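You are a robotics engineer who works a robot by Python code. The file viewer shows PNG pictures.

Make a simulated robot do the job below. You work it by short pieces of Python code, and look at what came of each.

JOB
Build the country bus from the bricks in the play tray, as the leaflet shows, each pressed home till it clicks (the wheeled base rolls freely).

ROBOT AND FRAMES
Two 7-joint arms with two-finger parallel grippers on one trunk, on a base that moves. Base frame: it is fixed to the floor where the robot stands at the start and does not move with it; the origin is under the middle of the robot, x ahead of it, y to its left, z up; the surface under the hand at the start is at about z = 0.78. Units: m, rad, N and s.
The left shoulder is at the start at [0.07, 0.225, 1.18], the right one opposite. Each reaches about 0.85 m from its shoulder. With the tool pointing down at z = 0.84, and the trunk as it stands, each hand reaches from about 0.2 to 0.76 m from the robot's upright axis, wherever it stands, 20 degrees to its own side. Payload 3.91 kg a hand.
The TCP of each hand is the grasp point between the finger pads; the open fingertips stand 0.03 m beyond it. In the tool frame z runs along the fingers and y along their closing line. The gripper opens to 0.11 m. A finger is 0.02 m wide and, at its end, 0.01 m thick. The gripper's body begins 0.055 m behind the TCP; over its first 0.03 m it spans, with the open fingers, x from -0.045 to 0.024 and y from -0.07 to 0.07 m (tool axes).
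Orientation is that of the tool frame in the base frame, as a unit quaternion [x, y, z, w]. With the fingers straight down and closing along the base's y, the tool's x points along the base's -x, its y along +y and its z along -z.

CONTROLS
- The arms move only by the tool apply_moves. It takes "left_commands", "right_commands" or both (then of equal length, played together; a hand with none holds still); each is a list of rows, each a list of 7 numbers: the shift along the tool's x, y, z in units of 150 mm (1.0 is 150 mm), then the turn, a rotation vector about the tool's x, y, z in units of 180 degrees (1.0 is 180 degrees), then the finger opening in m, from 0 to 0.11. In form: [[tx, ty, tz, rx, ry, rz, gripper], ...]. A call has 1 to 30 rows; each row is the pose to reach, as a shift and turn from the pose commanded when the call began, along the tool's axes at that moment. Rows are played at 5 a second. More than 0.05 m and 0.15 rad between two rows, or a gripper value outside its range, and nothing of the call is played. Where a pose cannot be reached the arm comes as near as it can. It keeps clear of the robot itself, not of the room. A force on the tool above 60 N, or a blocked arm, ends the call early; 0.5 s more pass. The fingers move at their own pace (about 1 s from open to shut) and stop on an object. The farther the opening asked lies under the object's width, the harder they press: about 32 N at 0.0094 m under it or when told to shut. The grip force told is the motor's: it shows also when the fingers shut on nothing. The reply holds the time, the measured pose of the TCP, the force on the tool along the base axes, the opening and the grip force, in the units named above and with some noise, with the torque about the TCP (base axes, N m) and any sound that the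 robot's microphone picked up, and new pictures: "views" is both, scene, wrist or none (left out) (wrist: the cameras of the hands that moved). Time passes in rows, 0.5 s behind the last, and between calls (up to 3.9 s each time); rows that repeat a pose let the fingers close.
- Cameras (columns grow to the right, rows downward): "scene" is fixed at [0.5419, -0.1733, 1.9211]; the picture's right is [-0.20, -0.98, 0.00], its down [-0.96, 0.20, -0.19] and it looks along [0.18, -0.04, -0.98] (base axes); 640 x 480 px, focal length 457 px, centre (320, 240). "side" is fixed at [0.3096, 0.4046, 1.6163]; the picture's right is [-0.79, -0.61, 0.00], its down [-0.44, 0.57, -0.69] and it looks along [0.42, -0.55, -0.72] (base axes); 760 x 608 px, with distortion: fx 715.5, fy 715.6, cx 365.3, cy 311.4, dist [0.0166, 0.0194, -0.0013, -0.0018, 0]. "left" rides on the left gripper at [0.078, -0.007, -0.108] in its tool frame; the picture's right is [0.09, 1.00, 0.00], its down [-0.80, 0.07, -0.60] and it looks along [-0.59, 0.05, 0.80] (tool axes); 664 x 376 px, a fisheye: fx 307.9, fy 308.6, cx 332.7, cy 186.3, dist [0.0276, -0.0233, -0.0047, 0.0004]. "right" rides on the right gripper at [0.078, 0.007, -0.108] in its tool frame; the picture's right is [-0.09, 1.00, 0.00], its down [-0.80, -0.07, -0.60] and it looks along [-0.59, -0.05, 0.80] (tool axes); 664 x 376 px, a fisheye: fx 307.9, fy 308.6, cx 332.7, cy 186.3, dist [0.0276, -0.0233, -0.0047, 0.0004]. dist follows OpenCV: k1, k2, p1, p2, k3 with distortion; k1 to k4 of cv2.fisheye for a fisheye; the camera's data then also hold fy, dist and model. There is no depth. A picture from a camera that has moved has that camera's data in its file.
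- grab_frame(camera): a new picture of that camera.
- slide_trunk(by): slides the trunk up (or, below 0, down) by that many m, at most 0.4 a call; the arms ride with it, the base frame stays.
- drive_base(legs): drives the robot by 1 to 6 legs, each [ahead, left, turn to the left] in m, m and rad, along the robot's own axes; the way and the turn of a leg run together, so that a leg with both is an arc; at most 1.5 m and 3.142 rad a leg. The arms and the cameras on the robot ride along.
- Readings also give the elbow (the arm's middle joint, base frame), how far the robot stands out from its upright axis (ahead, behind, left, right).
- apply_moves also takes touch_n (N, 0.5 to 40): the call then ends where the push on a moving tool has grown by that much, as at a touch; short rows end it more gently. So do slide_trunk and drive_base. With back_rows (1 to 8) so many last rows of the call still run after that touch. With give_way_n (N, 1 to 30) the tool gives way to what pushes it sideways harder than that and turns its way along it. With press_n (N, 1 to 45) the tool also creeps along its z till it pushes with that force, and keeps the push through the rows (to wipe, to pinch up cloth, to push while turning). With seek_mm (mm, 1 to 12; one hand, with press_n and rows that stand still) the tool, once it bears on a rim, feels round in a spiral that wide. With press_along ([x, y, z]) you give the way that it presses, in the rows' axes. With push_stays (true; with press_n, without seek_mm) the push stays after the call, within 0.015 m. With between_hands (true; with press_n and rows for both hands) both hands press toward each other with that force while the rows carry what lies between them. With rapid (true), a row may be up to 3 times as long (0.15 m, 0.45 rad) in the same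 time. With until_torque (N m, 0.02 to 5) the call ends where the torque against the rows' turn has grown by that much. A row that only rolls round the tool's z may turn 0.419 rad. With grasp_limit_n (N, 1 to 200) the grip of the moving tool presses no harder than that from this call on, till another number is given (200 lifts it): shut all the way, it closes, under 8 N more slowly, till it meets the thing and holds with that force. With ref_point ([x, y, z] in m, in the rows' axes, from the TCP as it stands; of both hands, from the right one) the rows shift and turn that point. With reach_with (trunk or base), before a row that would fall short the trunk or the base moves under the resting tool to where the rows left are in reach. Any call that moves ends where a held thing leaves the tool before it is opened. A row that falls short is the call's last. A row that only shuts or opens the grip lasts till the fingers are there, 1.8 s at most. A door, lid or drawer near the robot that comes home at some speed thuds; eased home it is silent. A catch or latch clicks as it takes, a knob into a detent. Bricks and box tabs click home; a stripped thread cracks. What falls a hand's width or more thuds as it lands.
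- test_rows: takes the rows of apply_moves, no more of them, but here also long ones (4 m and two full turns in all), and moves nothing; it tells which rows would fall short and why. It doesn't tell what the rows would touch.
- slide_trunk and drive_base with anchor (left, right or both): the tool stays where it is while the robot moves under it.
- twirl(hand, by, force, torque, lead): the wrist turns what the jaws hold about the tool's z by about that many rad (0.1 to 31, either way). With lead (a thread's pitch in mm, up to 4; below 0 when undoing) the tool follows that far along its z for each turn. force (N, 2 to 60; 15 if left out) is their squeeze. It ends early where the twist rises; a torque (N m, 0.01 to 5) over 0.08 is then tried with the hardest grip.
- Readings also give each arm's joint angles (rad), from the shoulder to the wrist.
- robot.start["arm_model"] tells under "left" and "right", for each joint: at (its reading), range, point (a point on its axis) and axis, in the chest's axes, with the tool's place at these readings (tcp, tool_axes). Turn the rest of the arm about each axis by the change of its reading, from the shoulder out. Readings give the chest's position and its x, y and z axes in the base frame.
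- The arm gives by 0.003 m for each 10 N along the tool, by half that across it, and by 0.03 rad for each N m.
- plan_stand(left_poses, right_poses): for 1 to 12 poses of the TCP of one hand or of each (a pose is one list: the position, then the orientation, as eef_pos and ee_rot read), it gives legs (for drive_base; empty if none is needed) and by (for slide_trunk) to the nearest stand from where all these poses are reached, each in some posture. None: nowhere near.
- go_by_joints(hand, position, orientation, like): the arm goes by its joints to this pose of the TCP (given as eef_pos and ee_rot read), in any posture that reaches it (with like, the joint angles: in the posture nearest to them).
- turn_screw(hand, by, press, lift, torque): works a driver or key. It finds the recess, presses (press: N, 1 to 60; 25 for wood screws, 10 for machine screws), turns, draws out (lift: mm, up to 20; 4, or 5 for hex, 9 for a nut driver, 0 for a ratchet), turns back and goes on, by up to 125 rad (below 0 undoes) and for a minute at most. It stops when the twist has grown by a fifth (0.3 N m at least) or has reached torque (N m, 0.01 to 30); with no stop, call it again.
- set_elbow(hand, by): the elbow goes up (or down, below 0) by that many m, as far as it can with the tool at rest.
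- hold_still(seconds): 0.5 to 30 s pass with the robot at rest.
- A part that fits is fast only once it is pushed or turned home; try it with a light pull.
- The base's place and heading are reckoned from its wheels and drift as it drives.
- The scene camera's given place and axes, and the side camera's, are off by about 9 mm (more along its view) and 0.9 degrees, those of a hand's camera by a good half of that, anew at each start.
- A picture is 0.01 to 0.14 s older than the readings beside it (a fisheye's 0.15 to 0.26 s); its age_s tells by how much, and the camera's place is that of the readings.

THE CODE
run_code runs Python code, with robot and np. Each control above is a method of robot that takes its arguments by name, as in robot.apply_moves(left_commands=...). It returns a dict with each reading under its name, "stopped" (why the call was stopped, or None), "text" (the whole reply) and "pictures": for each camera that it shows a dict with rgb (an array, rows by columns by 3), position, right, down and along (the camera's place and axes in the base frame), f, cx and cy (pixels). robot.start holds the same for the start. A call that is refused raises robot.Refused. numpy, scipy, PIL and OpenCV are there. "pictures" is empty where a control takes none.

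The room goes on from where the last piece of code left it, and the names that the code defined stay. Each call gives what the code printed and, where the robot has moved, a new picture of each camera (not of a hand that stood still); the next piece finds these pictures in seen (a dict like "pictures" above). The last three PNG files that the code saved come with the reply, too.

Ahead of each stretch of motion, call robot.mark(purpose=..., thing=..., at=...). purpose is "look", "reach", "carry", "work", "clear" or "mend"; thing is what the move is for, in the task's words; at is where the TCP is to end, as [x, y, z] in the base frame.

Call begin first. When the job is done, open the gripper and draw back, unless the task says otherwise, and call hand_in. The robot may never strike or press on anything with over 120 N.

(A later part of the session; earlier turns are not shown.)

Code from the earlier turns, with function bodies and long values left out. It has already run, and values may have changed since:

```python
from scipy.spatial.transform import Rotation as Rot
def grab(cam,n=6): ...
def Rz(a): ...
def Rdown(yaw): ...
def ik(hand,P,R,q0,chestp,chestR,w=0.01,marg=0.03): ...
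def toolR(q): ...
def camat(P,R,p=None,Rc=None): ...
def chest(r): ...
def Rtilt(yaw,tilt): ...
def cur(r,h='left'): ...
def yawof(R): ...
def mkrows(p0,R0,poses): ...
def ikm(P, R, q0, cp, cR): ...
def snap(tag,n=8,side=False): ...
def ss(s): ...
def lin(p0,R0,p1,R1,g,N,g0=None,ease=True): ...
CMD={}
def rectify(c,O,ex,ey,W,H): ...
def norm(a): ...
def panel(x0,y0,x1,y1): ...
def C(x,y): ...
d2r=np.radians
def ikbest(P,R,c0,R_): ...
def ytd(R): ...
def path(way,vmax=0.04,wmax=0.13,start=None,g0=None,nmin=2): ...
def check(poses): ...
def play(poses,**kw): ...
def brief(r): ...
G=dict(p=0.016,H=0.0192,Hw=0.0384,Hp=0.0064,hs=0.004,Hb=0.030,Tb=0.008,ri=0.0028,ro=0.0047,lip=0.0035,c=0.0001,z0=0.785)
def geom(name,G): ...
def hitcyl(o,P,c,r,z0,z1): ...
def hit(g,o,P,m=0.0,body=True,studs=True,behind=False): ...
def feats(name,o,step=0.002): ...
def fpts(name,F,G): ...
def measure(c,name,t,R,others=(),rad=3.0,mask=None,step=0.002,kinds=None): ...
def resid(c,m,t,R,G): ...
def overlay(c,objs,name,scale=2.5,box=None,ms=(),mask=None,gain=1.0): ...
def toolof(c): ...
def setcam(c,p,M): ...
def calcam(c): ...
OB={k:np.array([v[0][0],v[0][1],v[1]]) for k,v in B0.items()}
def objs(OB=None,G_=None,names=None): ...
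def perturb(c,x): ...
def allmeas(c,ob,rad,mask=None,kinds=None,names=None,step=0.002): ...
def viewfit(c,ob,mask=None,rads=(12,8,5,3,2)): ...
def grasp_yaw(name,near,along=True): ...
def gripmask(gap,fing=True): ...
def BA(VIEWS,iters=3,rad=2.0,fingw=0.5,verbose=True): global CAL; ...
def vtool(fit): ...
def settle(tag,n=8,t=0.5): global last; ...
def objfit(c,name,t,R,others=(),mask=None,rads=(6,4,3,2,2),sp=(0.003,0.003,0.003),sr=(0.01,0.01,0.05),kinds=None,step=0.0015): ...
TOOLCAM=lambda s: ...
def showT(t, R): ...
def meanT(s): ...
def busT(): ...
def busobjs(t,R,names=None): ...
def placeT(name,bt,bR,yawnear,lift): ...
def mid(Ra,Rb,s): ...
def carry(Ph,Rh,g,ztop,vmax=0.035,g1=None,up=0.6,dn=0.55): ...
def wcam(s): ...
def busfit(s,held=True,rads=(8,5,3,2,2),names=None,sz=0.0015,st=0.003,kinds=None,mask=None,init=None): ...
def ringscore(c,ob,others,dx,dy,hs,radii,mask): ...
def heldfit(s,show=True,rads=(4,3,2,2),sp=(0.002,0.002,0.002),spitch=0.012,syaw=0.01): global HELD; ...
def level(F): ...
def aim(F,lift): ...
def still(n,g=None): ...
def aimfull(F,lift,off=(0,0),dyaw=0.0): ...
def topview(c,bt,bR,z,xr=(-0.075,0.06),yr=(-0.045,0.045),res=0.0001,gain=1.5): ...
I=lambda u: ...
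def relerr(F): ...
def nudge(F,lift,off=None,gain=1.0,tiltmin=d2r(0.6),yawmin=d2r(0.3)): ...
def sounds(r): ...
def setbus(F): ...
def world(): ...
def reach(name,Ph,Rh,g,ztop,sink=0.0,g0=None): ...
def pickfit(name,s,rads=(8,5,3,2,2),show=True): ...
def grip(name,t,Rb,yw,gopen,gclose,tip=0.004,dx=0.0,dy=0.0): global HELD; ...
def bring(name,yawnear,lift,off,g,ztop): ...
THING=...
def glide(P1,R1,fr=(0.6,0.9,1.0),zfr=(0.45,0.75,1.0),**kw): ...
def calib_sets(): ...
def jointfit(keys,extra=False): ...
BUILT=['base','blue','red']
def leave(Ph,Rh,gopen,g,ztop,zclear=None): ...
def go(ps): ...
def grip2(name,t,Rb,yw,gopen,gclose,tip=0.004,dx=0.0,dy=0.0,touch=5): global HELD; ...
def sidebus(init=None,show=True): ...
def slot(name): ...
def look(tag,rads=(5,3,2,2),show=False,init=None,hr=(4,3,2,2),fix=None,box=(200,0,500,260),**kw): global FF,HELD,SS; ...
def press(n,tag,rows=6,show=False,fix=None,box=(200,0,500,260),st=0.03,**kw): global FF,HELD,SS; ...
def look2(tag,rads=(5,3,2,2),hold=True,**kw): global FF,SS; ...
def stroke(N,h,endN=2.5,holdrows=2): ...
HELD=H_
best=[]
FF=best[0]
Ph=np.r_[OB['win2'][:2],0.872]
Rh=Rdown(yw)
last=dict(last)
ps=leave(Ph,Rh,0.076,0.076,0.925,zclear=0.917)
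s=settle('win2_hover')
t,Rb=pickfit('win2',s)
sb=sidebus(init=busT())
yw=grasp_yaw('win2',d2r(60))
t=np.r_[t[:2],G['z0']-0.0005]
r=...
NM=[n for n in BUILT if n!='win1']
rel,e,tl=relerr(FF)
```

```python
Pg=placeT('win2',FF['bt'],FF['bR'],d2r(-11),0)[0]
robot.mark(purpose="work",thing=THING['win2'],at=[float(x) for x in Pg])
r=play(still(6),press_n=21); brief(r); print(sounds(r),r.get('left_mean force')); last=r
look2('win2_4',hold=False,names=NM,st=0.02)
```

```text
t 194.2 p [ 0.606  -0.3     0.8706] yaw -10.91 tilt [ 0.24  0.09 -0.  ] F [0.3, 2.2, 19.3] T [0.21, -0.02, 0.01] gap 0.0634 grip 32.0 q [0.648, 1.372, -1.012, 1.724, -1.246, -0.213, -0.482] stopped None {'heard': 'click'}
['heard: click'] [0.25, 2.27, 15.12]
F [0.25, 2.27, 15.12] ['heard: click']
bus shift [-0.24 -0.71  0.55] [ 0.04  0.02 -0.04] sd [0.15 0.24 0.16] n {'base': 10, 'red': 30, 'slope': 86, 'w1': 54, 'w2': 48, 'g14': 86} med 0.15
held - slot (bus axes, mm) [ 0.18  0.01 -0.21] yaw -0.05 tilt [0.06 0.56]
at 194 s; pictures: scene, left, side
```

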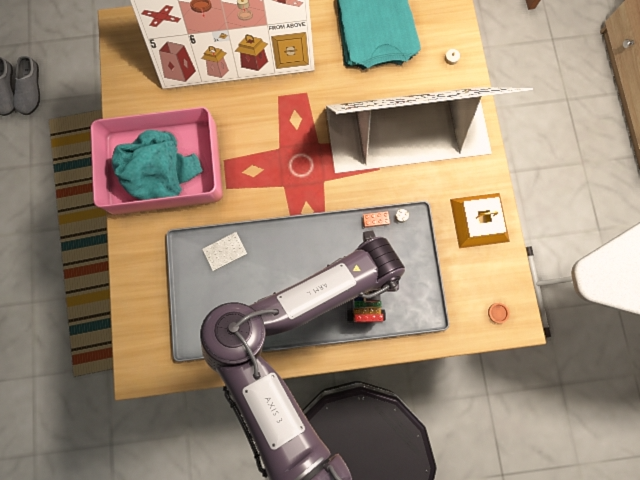

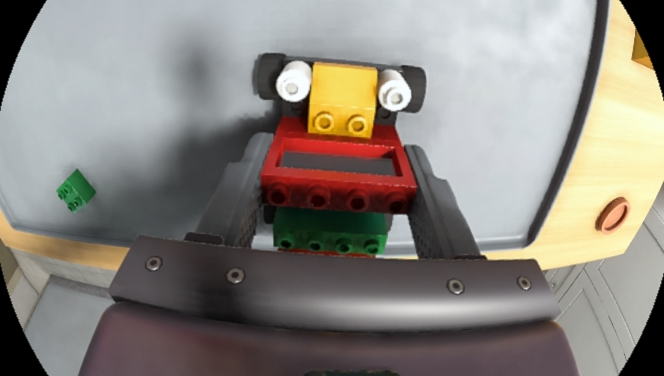

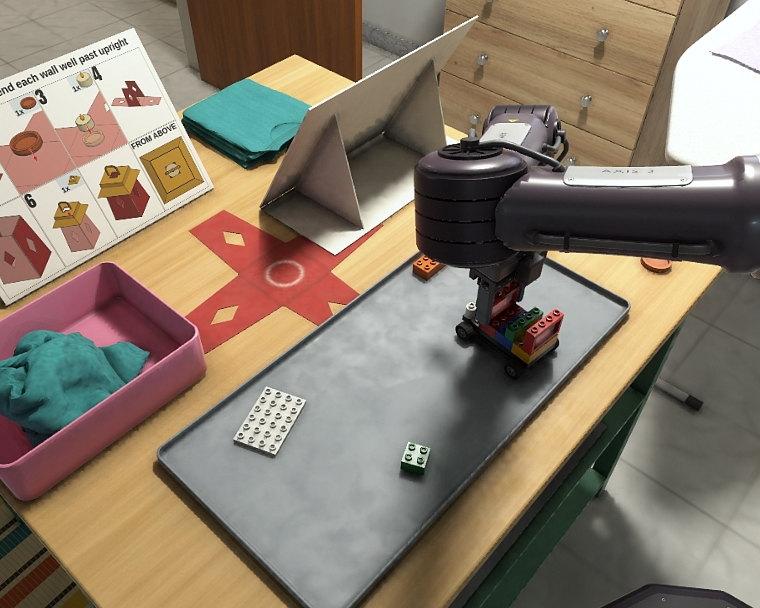

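```python
BUILT.append('win2'); setbus(FF); bt,bR=busT()
Ph=bt+bR@np.array([-G['p'],0,G['Hb']+0.0191+0.0382+0.0045+0.030+0.008]); Rh=Rdown(yawof(bR)+np.pi/2)
robot.mark(purpose="reach",thing="rear window, to press it home with the bus's nose held down",at=[float(Ph[0]),float(Ph[1]),float(Ph[2]-0.008)])
ps=leave(Ph,Rh,0.076,0.072,0.923,zclear=0.9165)
for p,R,g in ps: print(p.round(4),round(np.degrees(yawof(R)),1),round(g,4))
r=go(ps)
SS=settle('bridge_1')
FF=busfit(SS,held=False,rads=(7,5,3,2,2),names=[n for n in BUILT if n!='win1'])
c=FF['c']; st_,sR=slot('win1'); t1,R1=FF['bt']+FF['bR']@st_,FF['bR']@sR
t2,R2,m,e,sdv=objfit(c,'win1',t1+[0,0,0.0009],R1,[o for o in FF['ob'] if o[0]!='win1'],gripmask(SS['gap']),(5,3,2,2),sp=(0.0002,0.0002,0.001),sr=(0.06,0.005,0.003))
print('win1 rel',(FF['bR'].T@(t2-t1)*1000).round(2),np.degrees(Rot.from_matrix(R2@R1.T).as_rotvec()@FF['bR']).round(2),e,len(m['w']))
print('TCP in bus',(FF['bR'].T@(FF['P']-FF['bt'])*1000).round(1),np.degrees(yawof(FF['R'])-yawof(FF['bR'])))
overlay(c,[o for o in FF['ob'] if o[0] in('win2','g14')]+[('win1',t2,R2)],'a.png',4.5,(170,20,510,260),ms=[m],gain=1.4)
```

```text
[ 0.6047 -0.2987  0.8694] -10.9 0.05
[ 0.6047 -0.2987  0.8694] -10.9 0.076
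[ 0.6047 -0.2987  0.8904] -10.9 0.076
[ 0.6047 -0.2987  0.9162] -10.9 0.076
[ 0.6038 -0.2985  0.9197] -8.8 0.0758
[ 0.6014 -0.2981  0.9222] -2.9 0.0754
[ 0.5982 -0.2975  0.9237] 4.8 0.0748
[ 0.5951 -0.2969  0.9244] 12.6 0.0742
[ 0.5927 -0.2964  0.9245] 19.0 0.0738
[ 0.5905 -0.296   0.9245] 25.1 0.0735
[ 0.5885 -0.2956  0.9244] 31.1 0.0731
[ 0.5865 -0.2952  0.9243] 37.2 0.0727
[ 0.5845 -0.2948  0.9242] 43.2 0.0724
[ 0.5823 -0.2944  0.9241] 49.3 0.0722
[ 0.5801 -0.294   0.9239] 55.3 0.072
[ 0.5776 -0.2935  0.9236] 61.5 0.072
[ 0.5747 -0.293   0.9229] 68.4 0.072
[ 0.5717 -0.2924  0.9215] 74.8 0.072
[ 0.5693 -0.2919  0.9197] 78.3 0.072
[ 0.5683 -0.2918  0.9175] 79.1 0.072
[ 0.5683 -0.2918  0.9165] 79.1 0.072
t 199.2 p [ 0.5692 -0.2931  0.9143] yaw 79.13 tilt [-0.31  0.19  0.  ] F [0.2, -0.6, 0.5] T [-0.01, -0.01, -0.05] gap 0.0724 grip 0.0 q [0.604, 1.482, -0.909, 1.965, -1.314, -0.19, 1.253] stopped None {}
[]
bus shift [ 2.02 -0.61  0.49] [ 0.08 -0.03 -0.05] sd [0.1  0.11 0.16] n {'blue': 50, 'red': 57, 'yellow': 60, 'slope': 21, 'w1': 50, 'g14': 135, 'win2': 78} med 0.15
win1 rel [-0.13 -0.05  0.69] [-0.02  0.14 -0.15] 0.12513435875810516 77
TCP in bus [-15.7   0.9 128.6] 90.00588463697618
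at 200 s; pictures: scene, left, side, a.png
```

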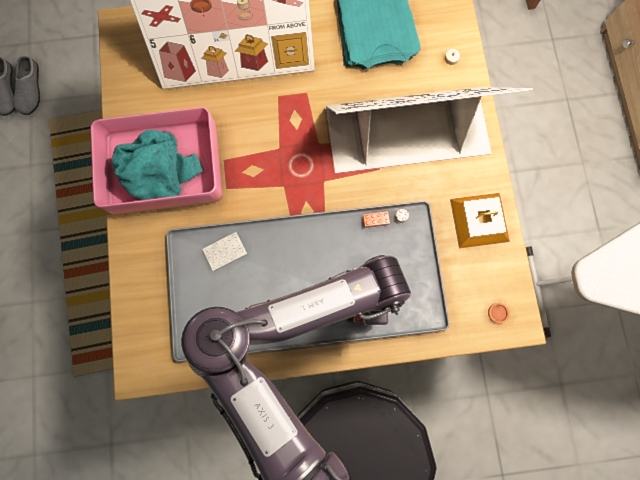

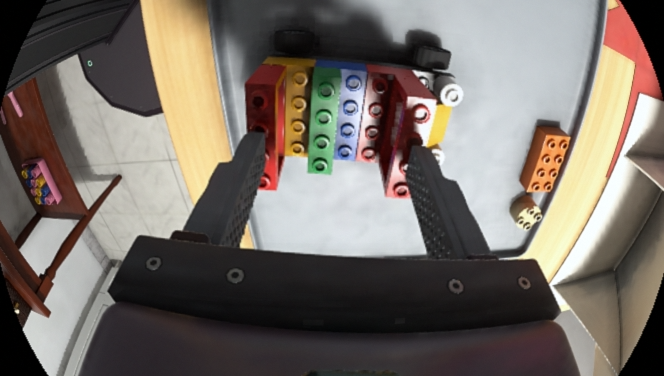

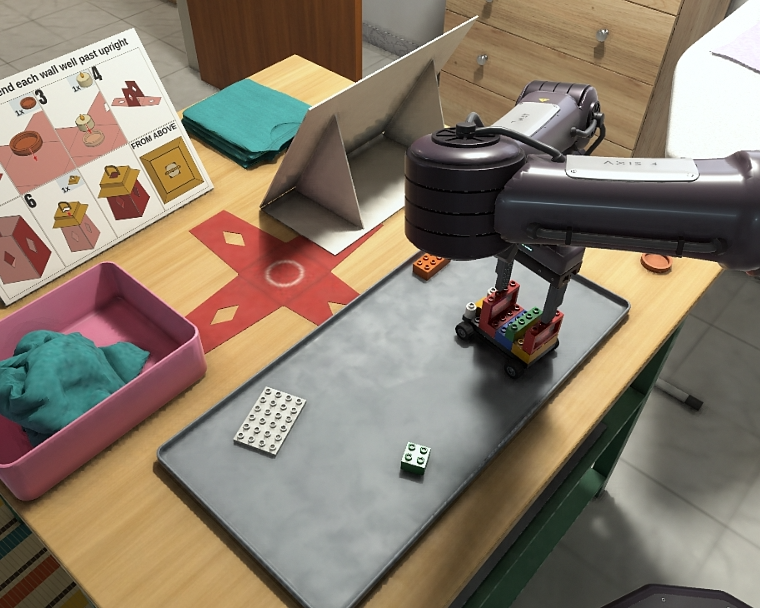

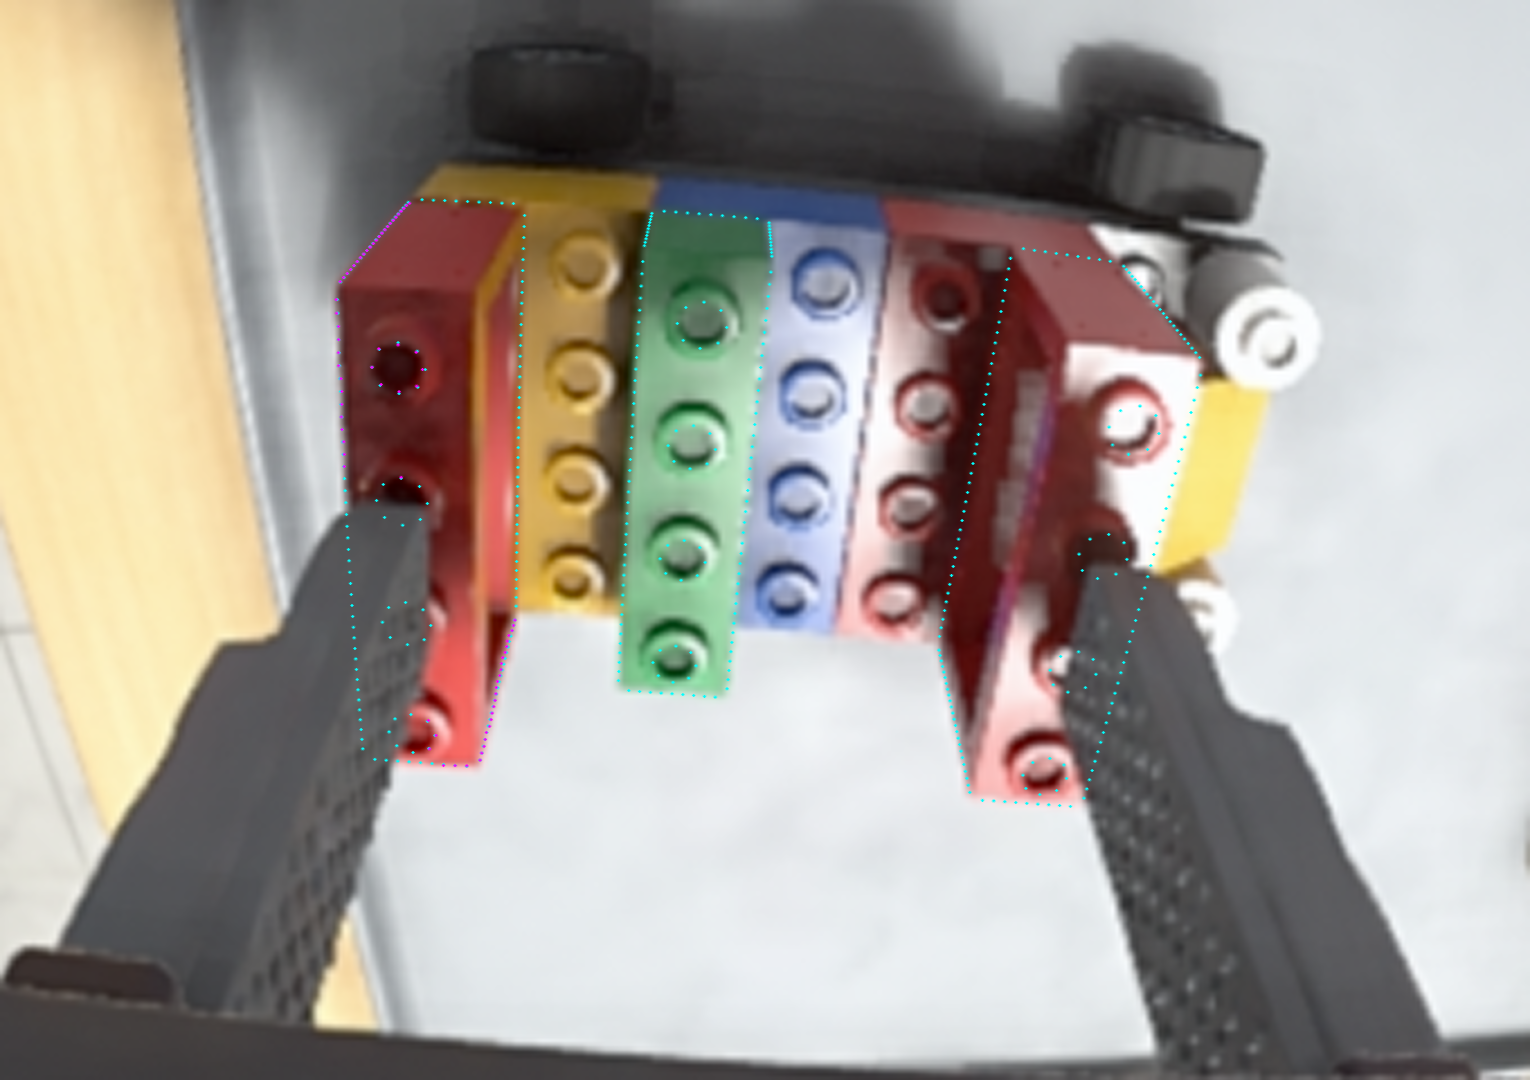

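```python
P,R=FF['P'],FF['R']; CMD['left']=(P,R); bR=Rz(yawof(FF['bR']))
Pc=FF['bt']+bR@np.array([-G['p']-0.0003,0.0002,0.1232]); Rc=Rot.from_rotvec(bR[:,1]*d2r(0.2)).as_matrix()@Rdown(yawof(bR)+np.pi/2)
robot.mark(purpose="work",thing=THING['win1'],at=[float(x) for x in Pc])
def at(n): k=n/44; return (Pc+np.array([-0.002*k,0.003*k,-0.0155*k]),Rc,0.072)
ps=[(Pc+[0,0,0.002],Rc,0.072),(Pc+[0,0,0.0002],Rc,0.072)]+[at(n) for n in (8,18,29,40,40,40)]
r=play(ps); brief(r); print(sounds(r),r.get('left_mean force')); last=r
SS=snap('bridge_2')
FF=busfit(SS,held=False,rads=(7,5,3,2,2),names=[n for n in BUILT if n!='win1'],st=0.03,init=(FF['bt'],FF['bR']))
c=FF['c']; st_,sR=slot('win1'); t1,R1=FF['bt']+FF['bR']@st_,FF['bR']@sR
t2,R2,m,e,sdv=objfit(c,'win1',t1+[0,0,0.0004],R1,[o for o in FF['ob'] if o[0]!='win1'],gripmask(SS['gap']),(5,3,2,2),sp=(0.0002,0.0002,0.001),sr=(0.06,0.005,0.003))
print('win1 rel',(FF['bR'].T@(t2-t1)*1000).round(2),np.degrees(Rot.from_matrix(R2@R1.T).as_rotvec()@FF['bR']).round(2),e,len(m['w']))
print('TCP in bus',(FF['bR'].T@(FF['P']-FF['bt'])*1000).round(1))
```

```text
t 201.5 p [ 0.5678 -0.292   0.9091] yaw 79.29 tilt [-0.21 -0.47 -0.  ] F [-0.7, 0.4, 35.4] T [0.22, 0.07, 0.08] gap 0.0726 grip 0.7 q [0.588, 1.477, -0.915, 1.946, -1.288, -0.19, 1.237] stopped None {'heard': 'click'}
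['heard: click'] [0.06, 0.4, 34.96]
bus shift [-1.37 -0.32 -0.75] [-0.08 -0.08  0.12] sd [0.1  0.14 0.14] n {'blue': 49, 'red': 59, 'yellow': 62, 'slope': 20, 'w1': 47, 'w2': 8, 'g14': 135, 'win2': 75} med 0.14
win1 rel [-0.2   0.   -0.63] [ 0.    0.31 -0.18] 0.11757893813913382 73
TCP in bus [-16.3   0.5 124. ]
at 201 s; pictures: scene, right, left, side
```

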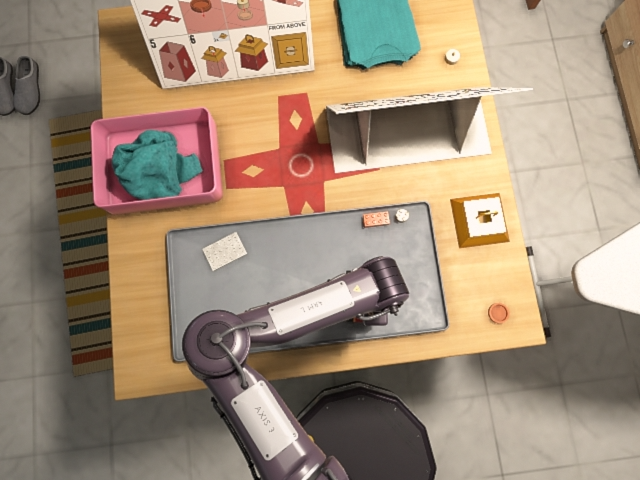

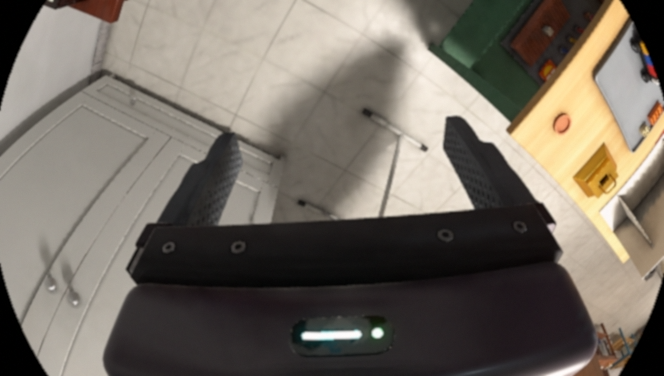

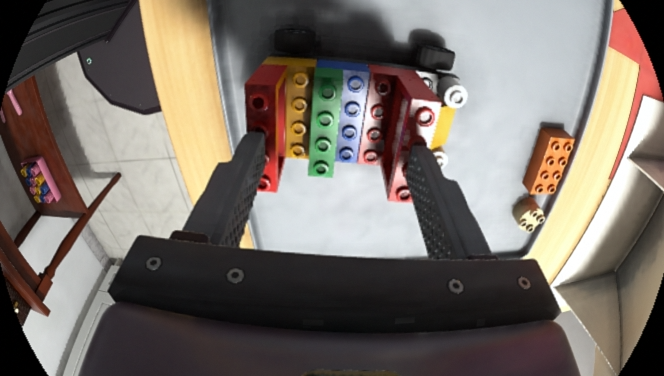

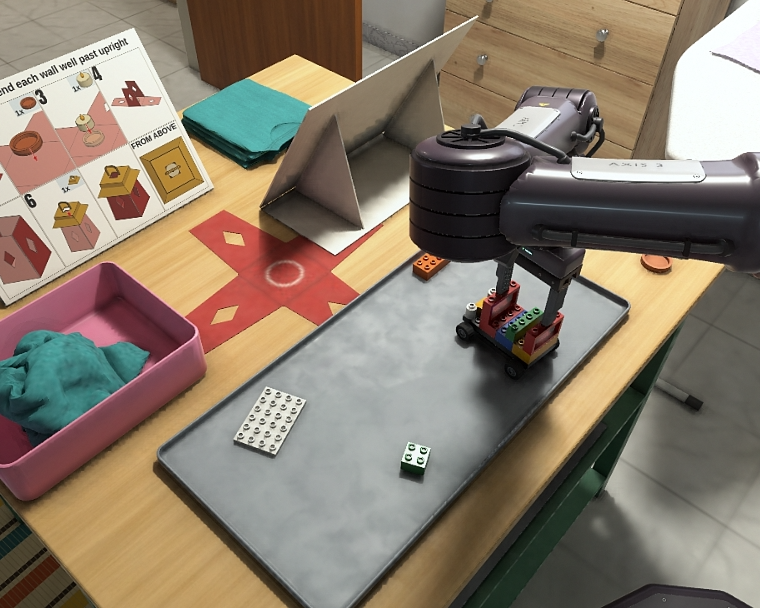

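```python
setbus(FF)
yw=grasp_yaw('plate',d2r(100),along=False); print(np.degrees(yw))
Ph=np.r_[OB['plate'][:2],0.852]; Rh=Rdown(yw)
robot.mark(purpose="reach",thing=THING['plate'],at=[float(Ph[0]),float(Ph[1]),0.817])
p0,R0=CMD['left']; a=np.r_[Pc[:2],0.9165]; d=Ph-a
m1=a+d*0.2; m1[2]=0.923; m2=a+d*0.55; m2[2]=0.91; b=a+d*0.96; b[2]=0.868
ps=[(Pc+[-0.001,0.0012,-0.006],Rc,0.072),(Pc+[0,0,0.002],Rc,0.072)]
ps+=path([(a,Rc,0.072),(m1,mid(Rc,Rh,0.2),0.078),(m2,mid(Rc,Rh,0.6),0.078),(b,mid(Rc,Rh,0.99),0.078),(Ph+[0,0,0.001],Rh,0.078)],vmax=0.036,start=(ps[-1][0],Rc),g0=0.072)+[(Ph,Rh,0.078)]
for p,R,g in ps: print(p.round(4),round(np.degrees(yawof(R)),1),round(g,4))
r=go(ps)
s=settle('plate_hover'); t,Rb=pickfit('plate',s)
sb=sidebus(init=busT())
```

```text
106.1168207736675
[ 0.5689 -0.2913  0.903 ] 79.1 0.072
[ 0.5699 -0.2925  0.911 ] 79.1 0.072
[ 0.5707 -0.2911  0.9179] 79.2 0.0722
[ 0.5876 -0.2632  0.9218] 81.5 0.0755
[ 0.6095 -0.2268  0.923 ] 84.6 0.078
[ 0.6273 -0.1974  0.9217] 87.3 0.078
[ 0.6451 -0.1679  0.9185] 90.2 0.078
[ 0.6628 -0.1386  0.9141] 93.1 0.078
[ 0.6803 -0.1095  0.9093] 95.7 0.078
[ 0.6983 -0.0797  0.9037] 98.4 0.078
[ 0.7165 -0.0496  0.8964] 101.2 0.078
[ 0.7341 -0.0205  0.8872] 103.6 0.078
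[0.7503 0.0064 0.8754] 105.3 0.078
[0.7616 0.0252 0.8624] 106.0 0.078
[0.7659 0.0323 0.853 ] 106.1 0.078
[0.7659 0.0323 0.852 ] 106.1 0.078
t 205.1 p [0.7659 0.0337 0.8487] yaw 105.85 tilt [ 0.27 -0.21  0.  ] F [-0.5, 0.8, -0.6] T [-0.03, -0.02, -0.02] gap 0.0783 grip 0.0 q [0.398, 1.672, -1.388, 1.056, -0.677, 0.518, 0.932] stopped None {}
[]
plate moved [ 2.71 -3.59 -0.81] yaw 0.01 med 0.4 n 366
side: bus at [ 0.5865 -0.2927  0.7853] -10.71
at 206 s; pictures: scene, right, left, side, a.png, b.png
```

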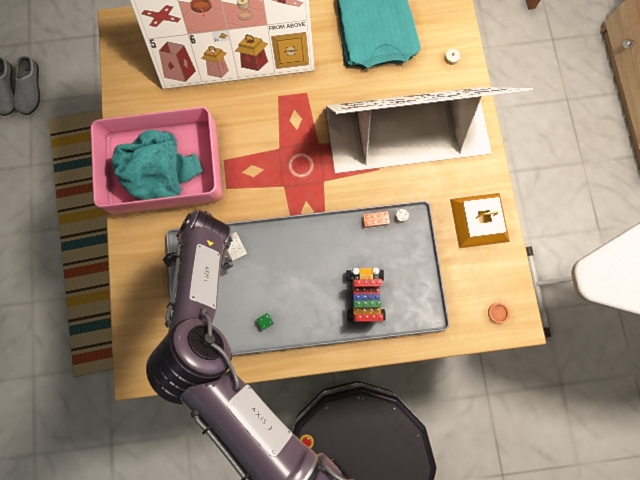

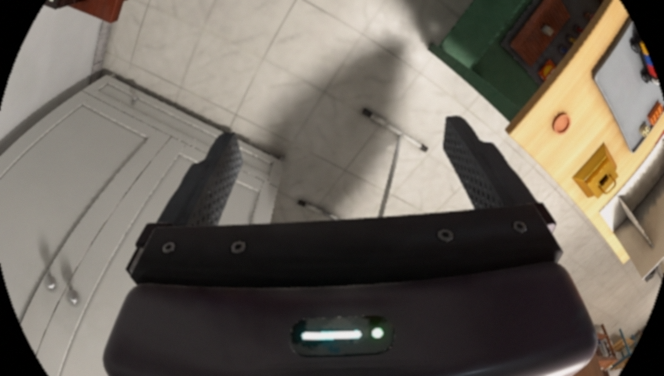

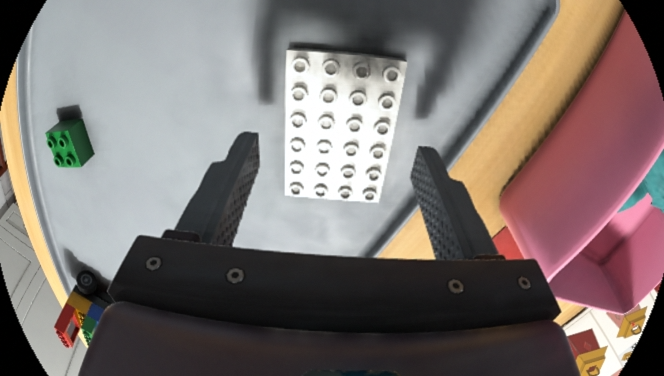

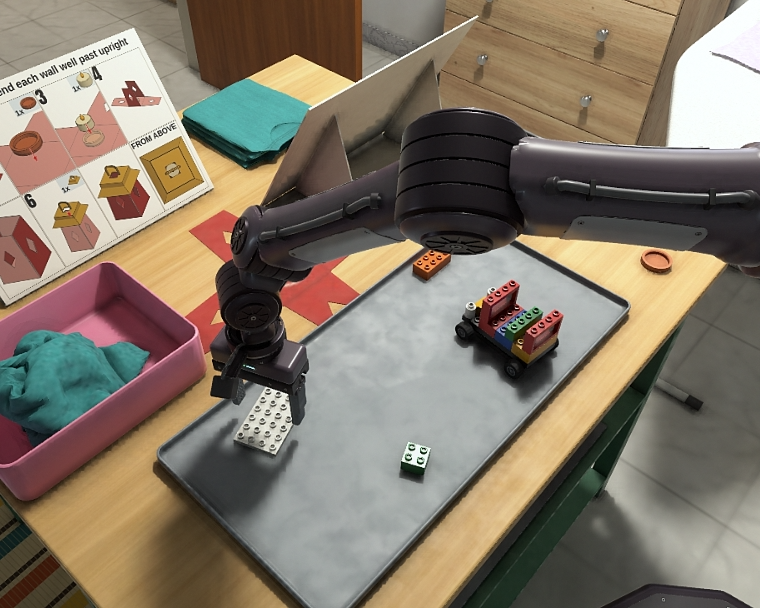

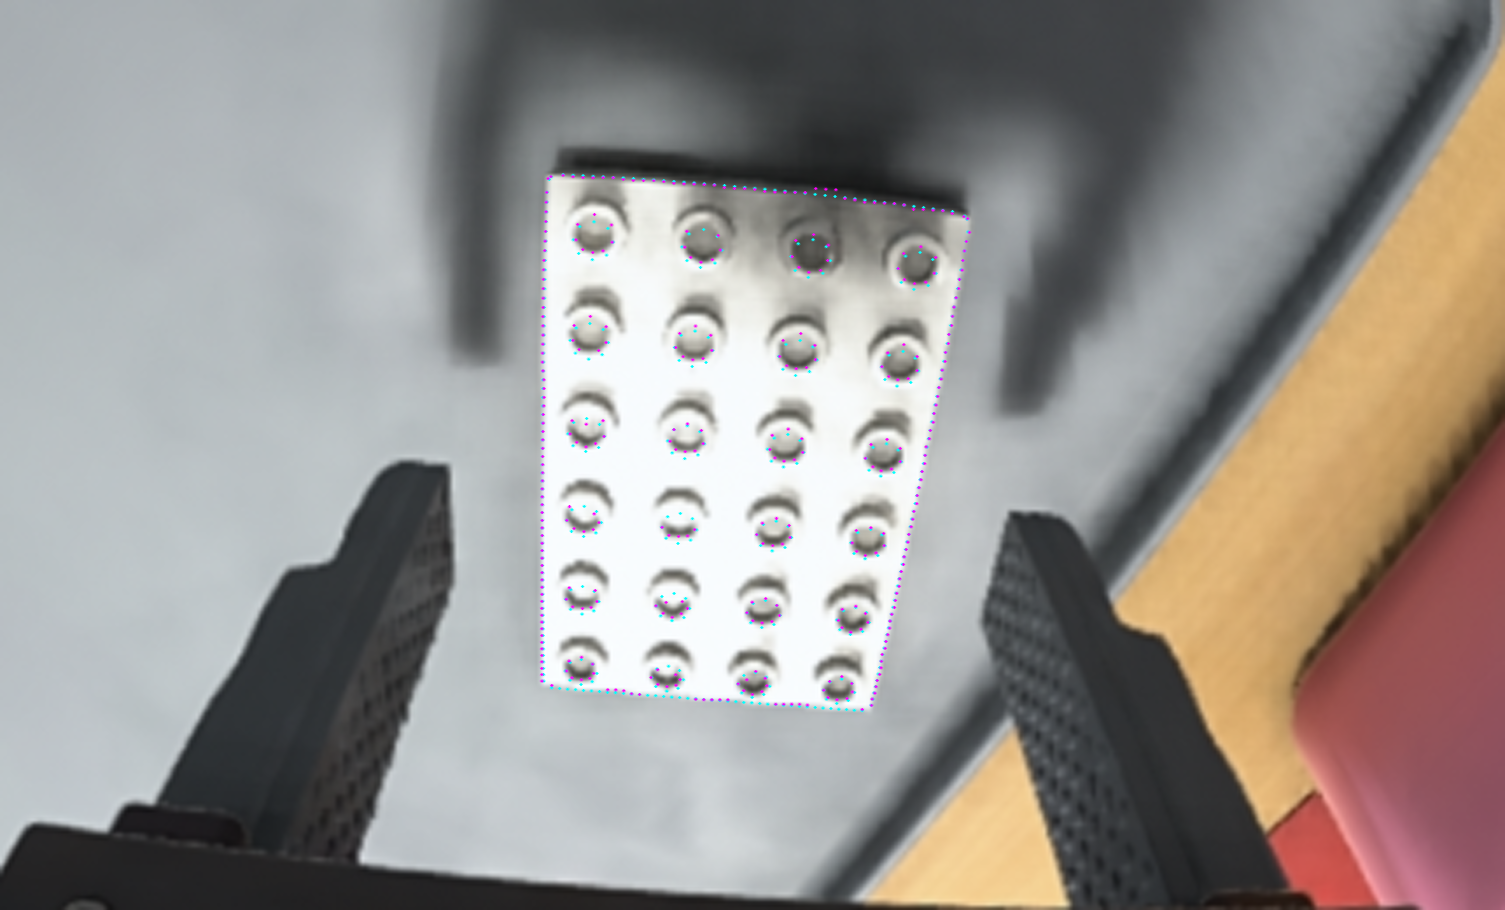

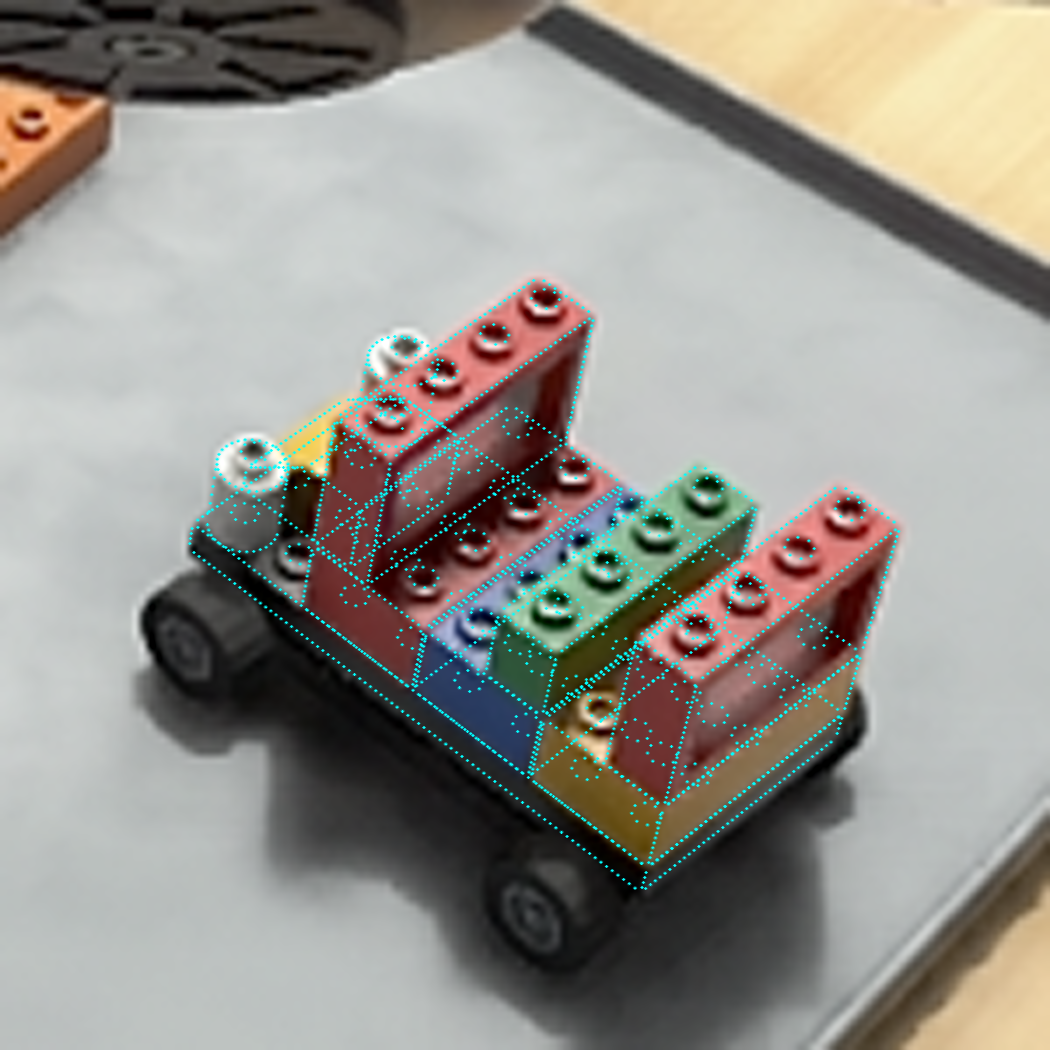

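```python
OB['base']=np.r_[sb[0][:2]+[-0.0022,-0.0014],yawof(sb[1])]
yw=grasp_yaw('plate',d2r(106),along=False)
print(t)
r=grip2('plate',t,Rb,yw,0.078,0.05,tip=0.0022,touch=5)
print(HELD, cur(r)[0]); last=r
SS=snap('plate_grip')
if HELD[0]=='plate':
    m=heldfit(SS,spitch=0.003,sp=(0.002,0.0003,0.0005))
    overlay(TOOLCAM(SS),[HELD],'a.png',5,(220,10,460,250),ms=[m],gain=0.8)
```

```text
[0.7686 0.0287 0.7845]
t 207.3 p [0.768  0.0291 0.8175] yaw 106.26 tilt [-0.18  0.14  0.  ] F [0.5, 0.3, -0.5] T [0.0, 0.0, 0.0] gap 0.0783 grip 0.1 q [0.379, 1.58, -1.391, 0.976, -0.648, 0.499, 0.948] stopped None {}
t 208.0 p [0.7683 0.0286 0.8175] yaw 106.26 tilt [-0.02  0.16  0.  ] F [0.4, 1.0, -0.2] T [0.0, -0.02, 0.0] gap 0.0625 grip 31.7 q [0.38, 1.576, -1.388, 0.97, -0.654, 0.499, 0.942] stopped None {}
[]
('plate', array([0.    , 0.    , 0.0322]), array([[ 1.    ,  0.    , -0.0045],
       [ 0.    , -1.    , -0.0007],
       [-0.0045,  0.0007, -1.    ]])) [0.7683 0.0286 0.8175]
held t(mm) [ 1.74 -0.02 32.67] yaw -0.26 tilt 0.18 -0.05 med 0.23 sd [0.06 0.03 0.1 ]
at 208 s; pictures: scene, left, side, a.png
```

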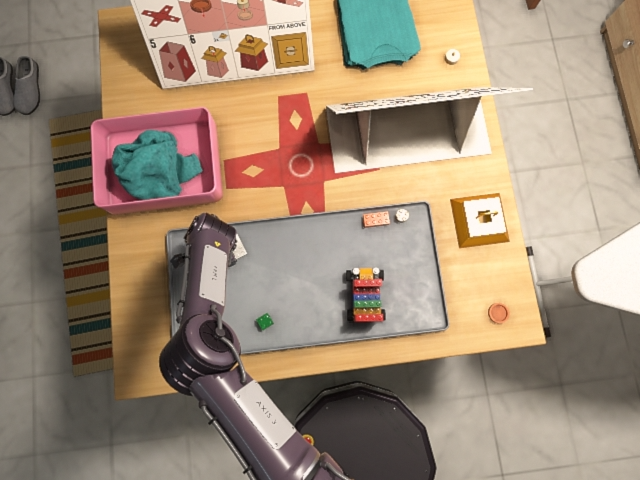

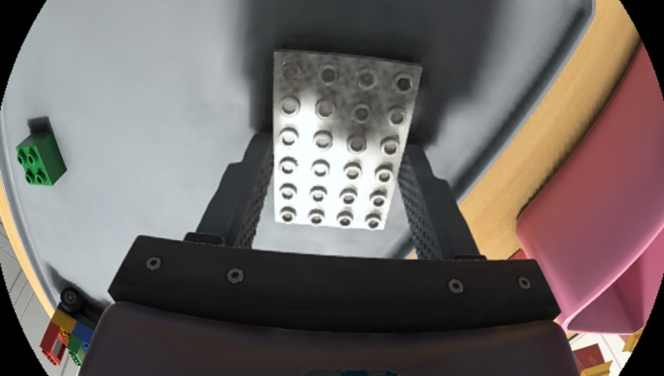

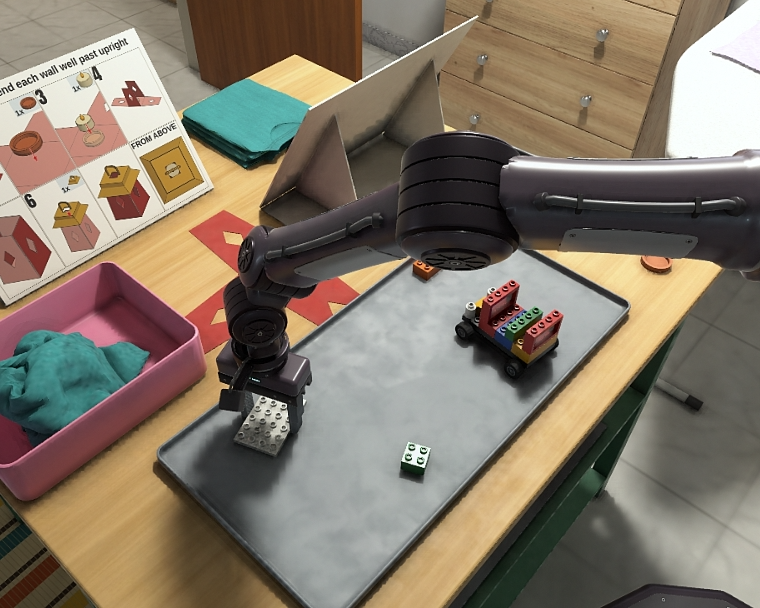

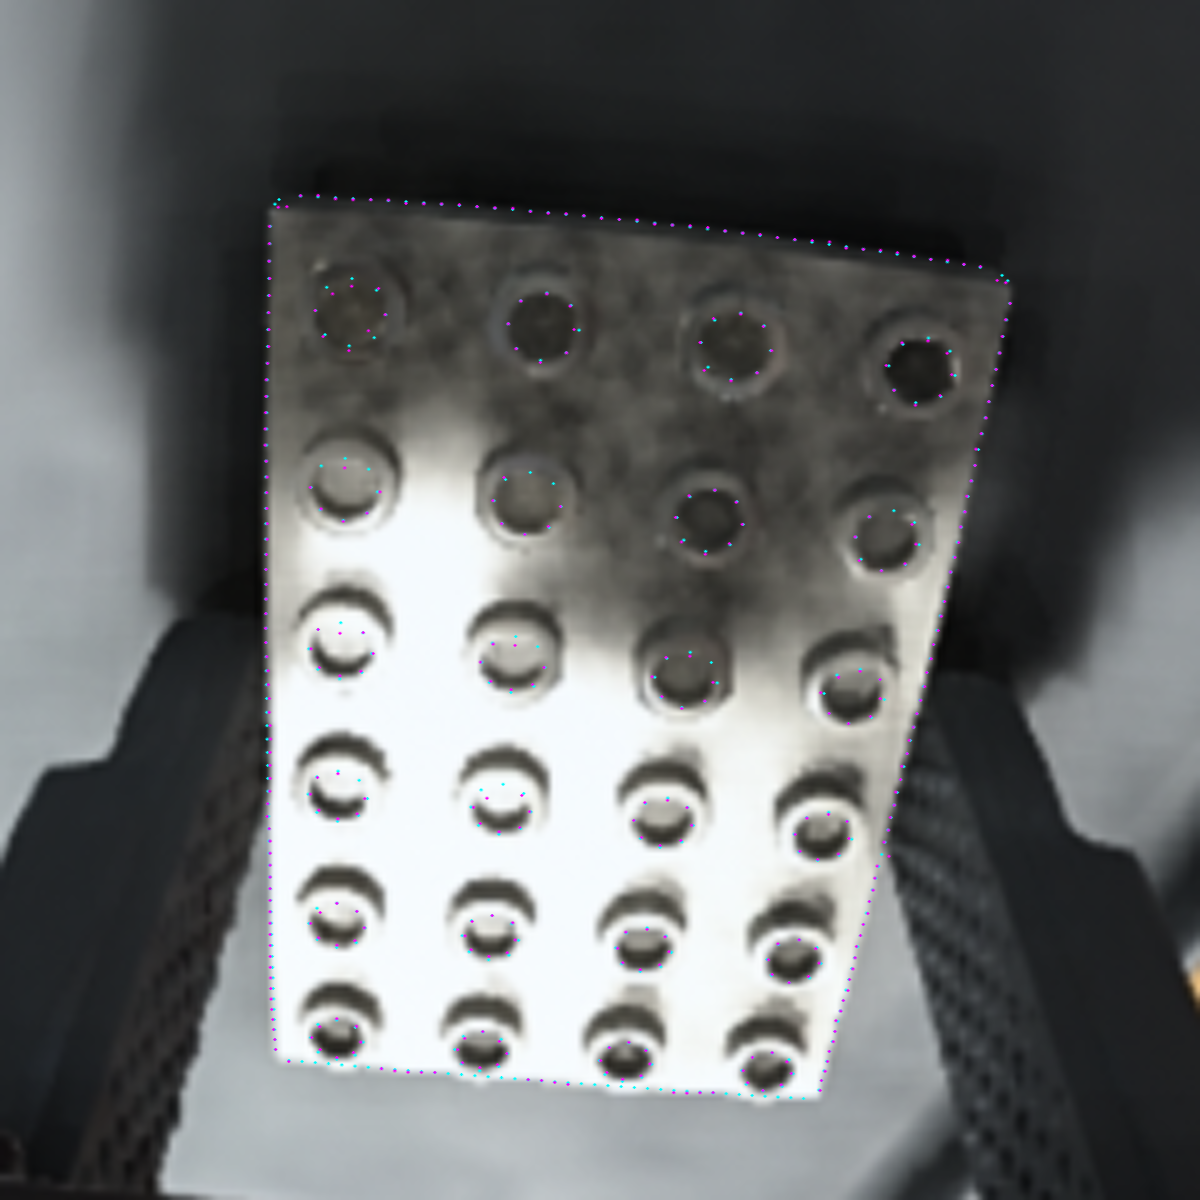

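```python
Hp0=HELD
r=bring('plate',d2r(-11),0.015,(0,0),0.05,0.935)
look('plate_1',rads=(7,5,3,2,2),show=True,fix=(Hp0,(0.001,0.0003,0.0005)),box=(200,0,480,270))
```

```text
t 212.8 p [ 0.568  -0.2927  0.9233] yaw -9.87 tilt [ 0.36  0.2  -0.  ] F [-0.2, 0.7, 0.4] T [0.01, 0.02, -0.01] gap 0.0625 grip 32.0 q [0.372, 1.461, -0.627, 1.977, -1.379, -0.201, -0.291] stopped None {}
[]
F [0.0, -0.24, -0.14] []
held t(mm) [ 1.83  0.09 32.75] yaw -0.19 tilt 0.16 -0.11 med 0.22 sd [0.06 0.03 0.1 ]
bus shift [ 0.58 -0.44  0.9 ] [ 0.03 -0.17 -0.13] sd [0.14 0.17 0.5 ] n {'base': 12, 'red': 23, 'slope': 47, 'w1': 9, 'w2': 23, 'win2': 46} med 0.1
held - slot (bus axes, mm) [ 1.3  -1.54 15.05] yaw 0.84 tilt [0.07 0.23]
at 213 s; pictures: scene, left, side, a.png
```

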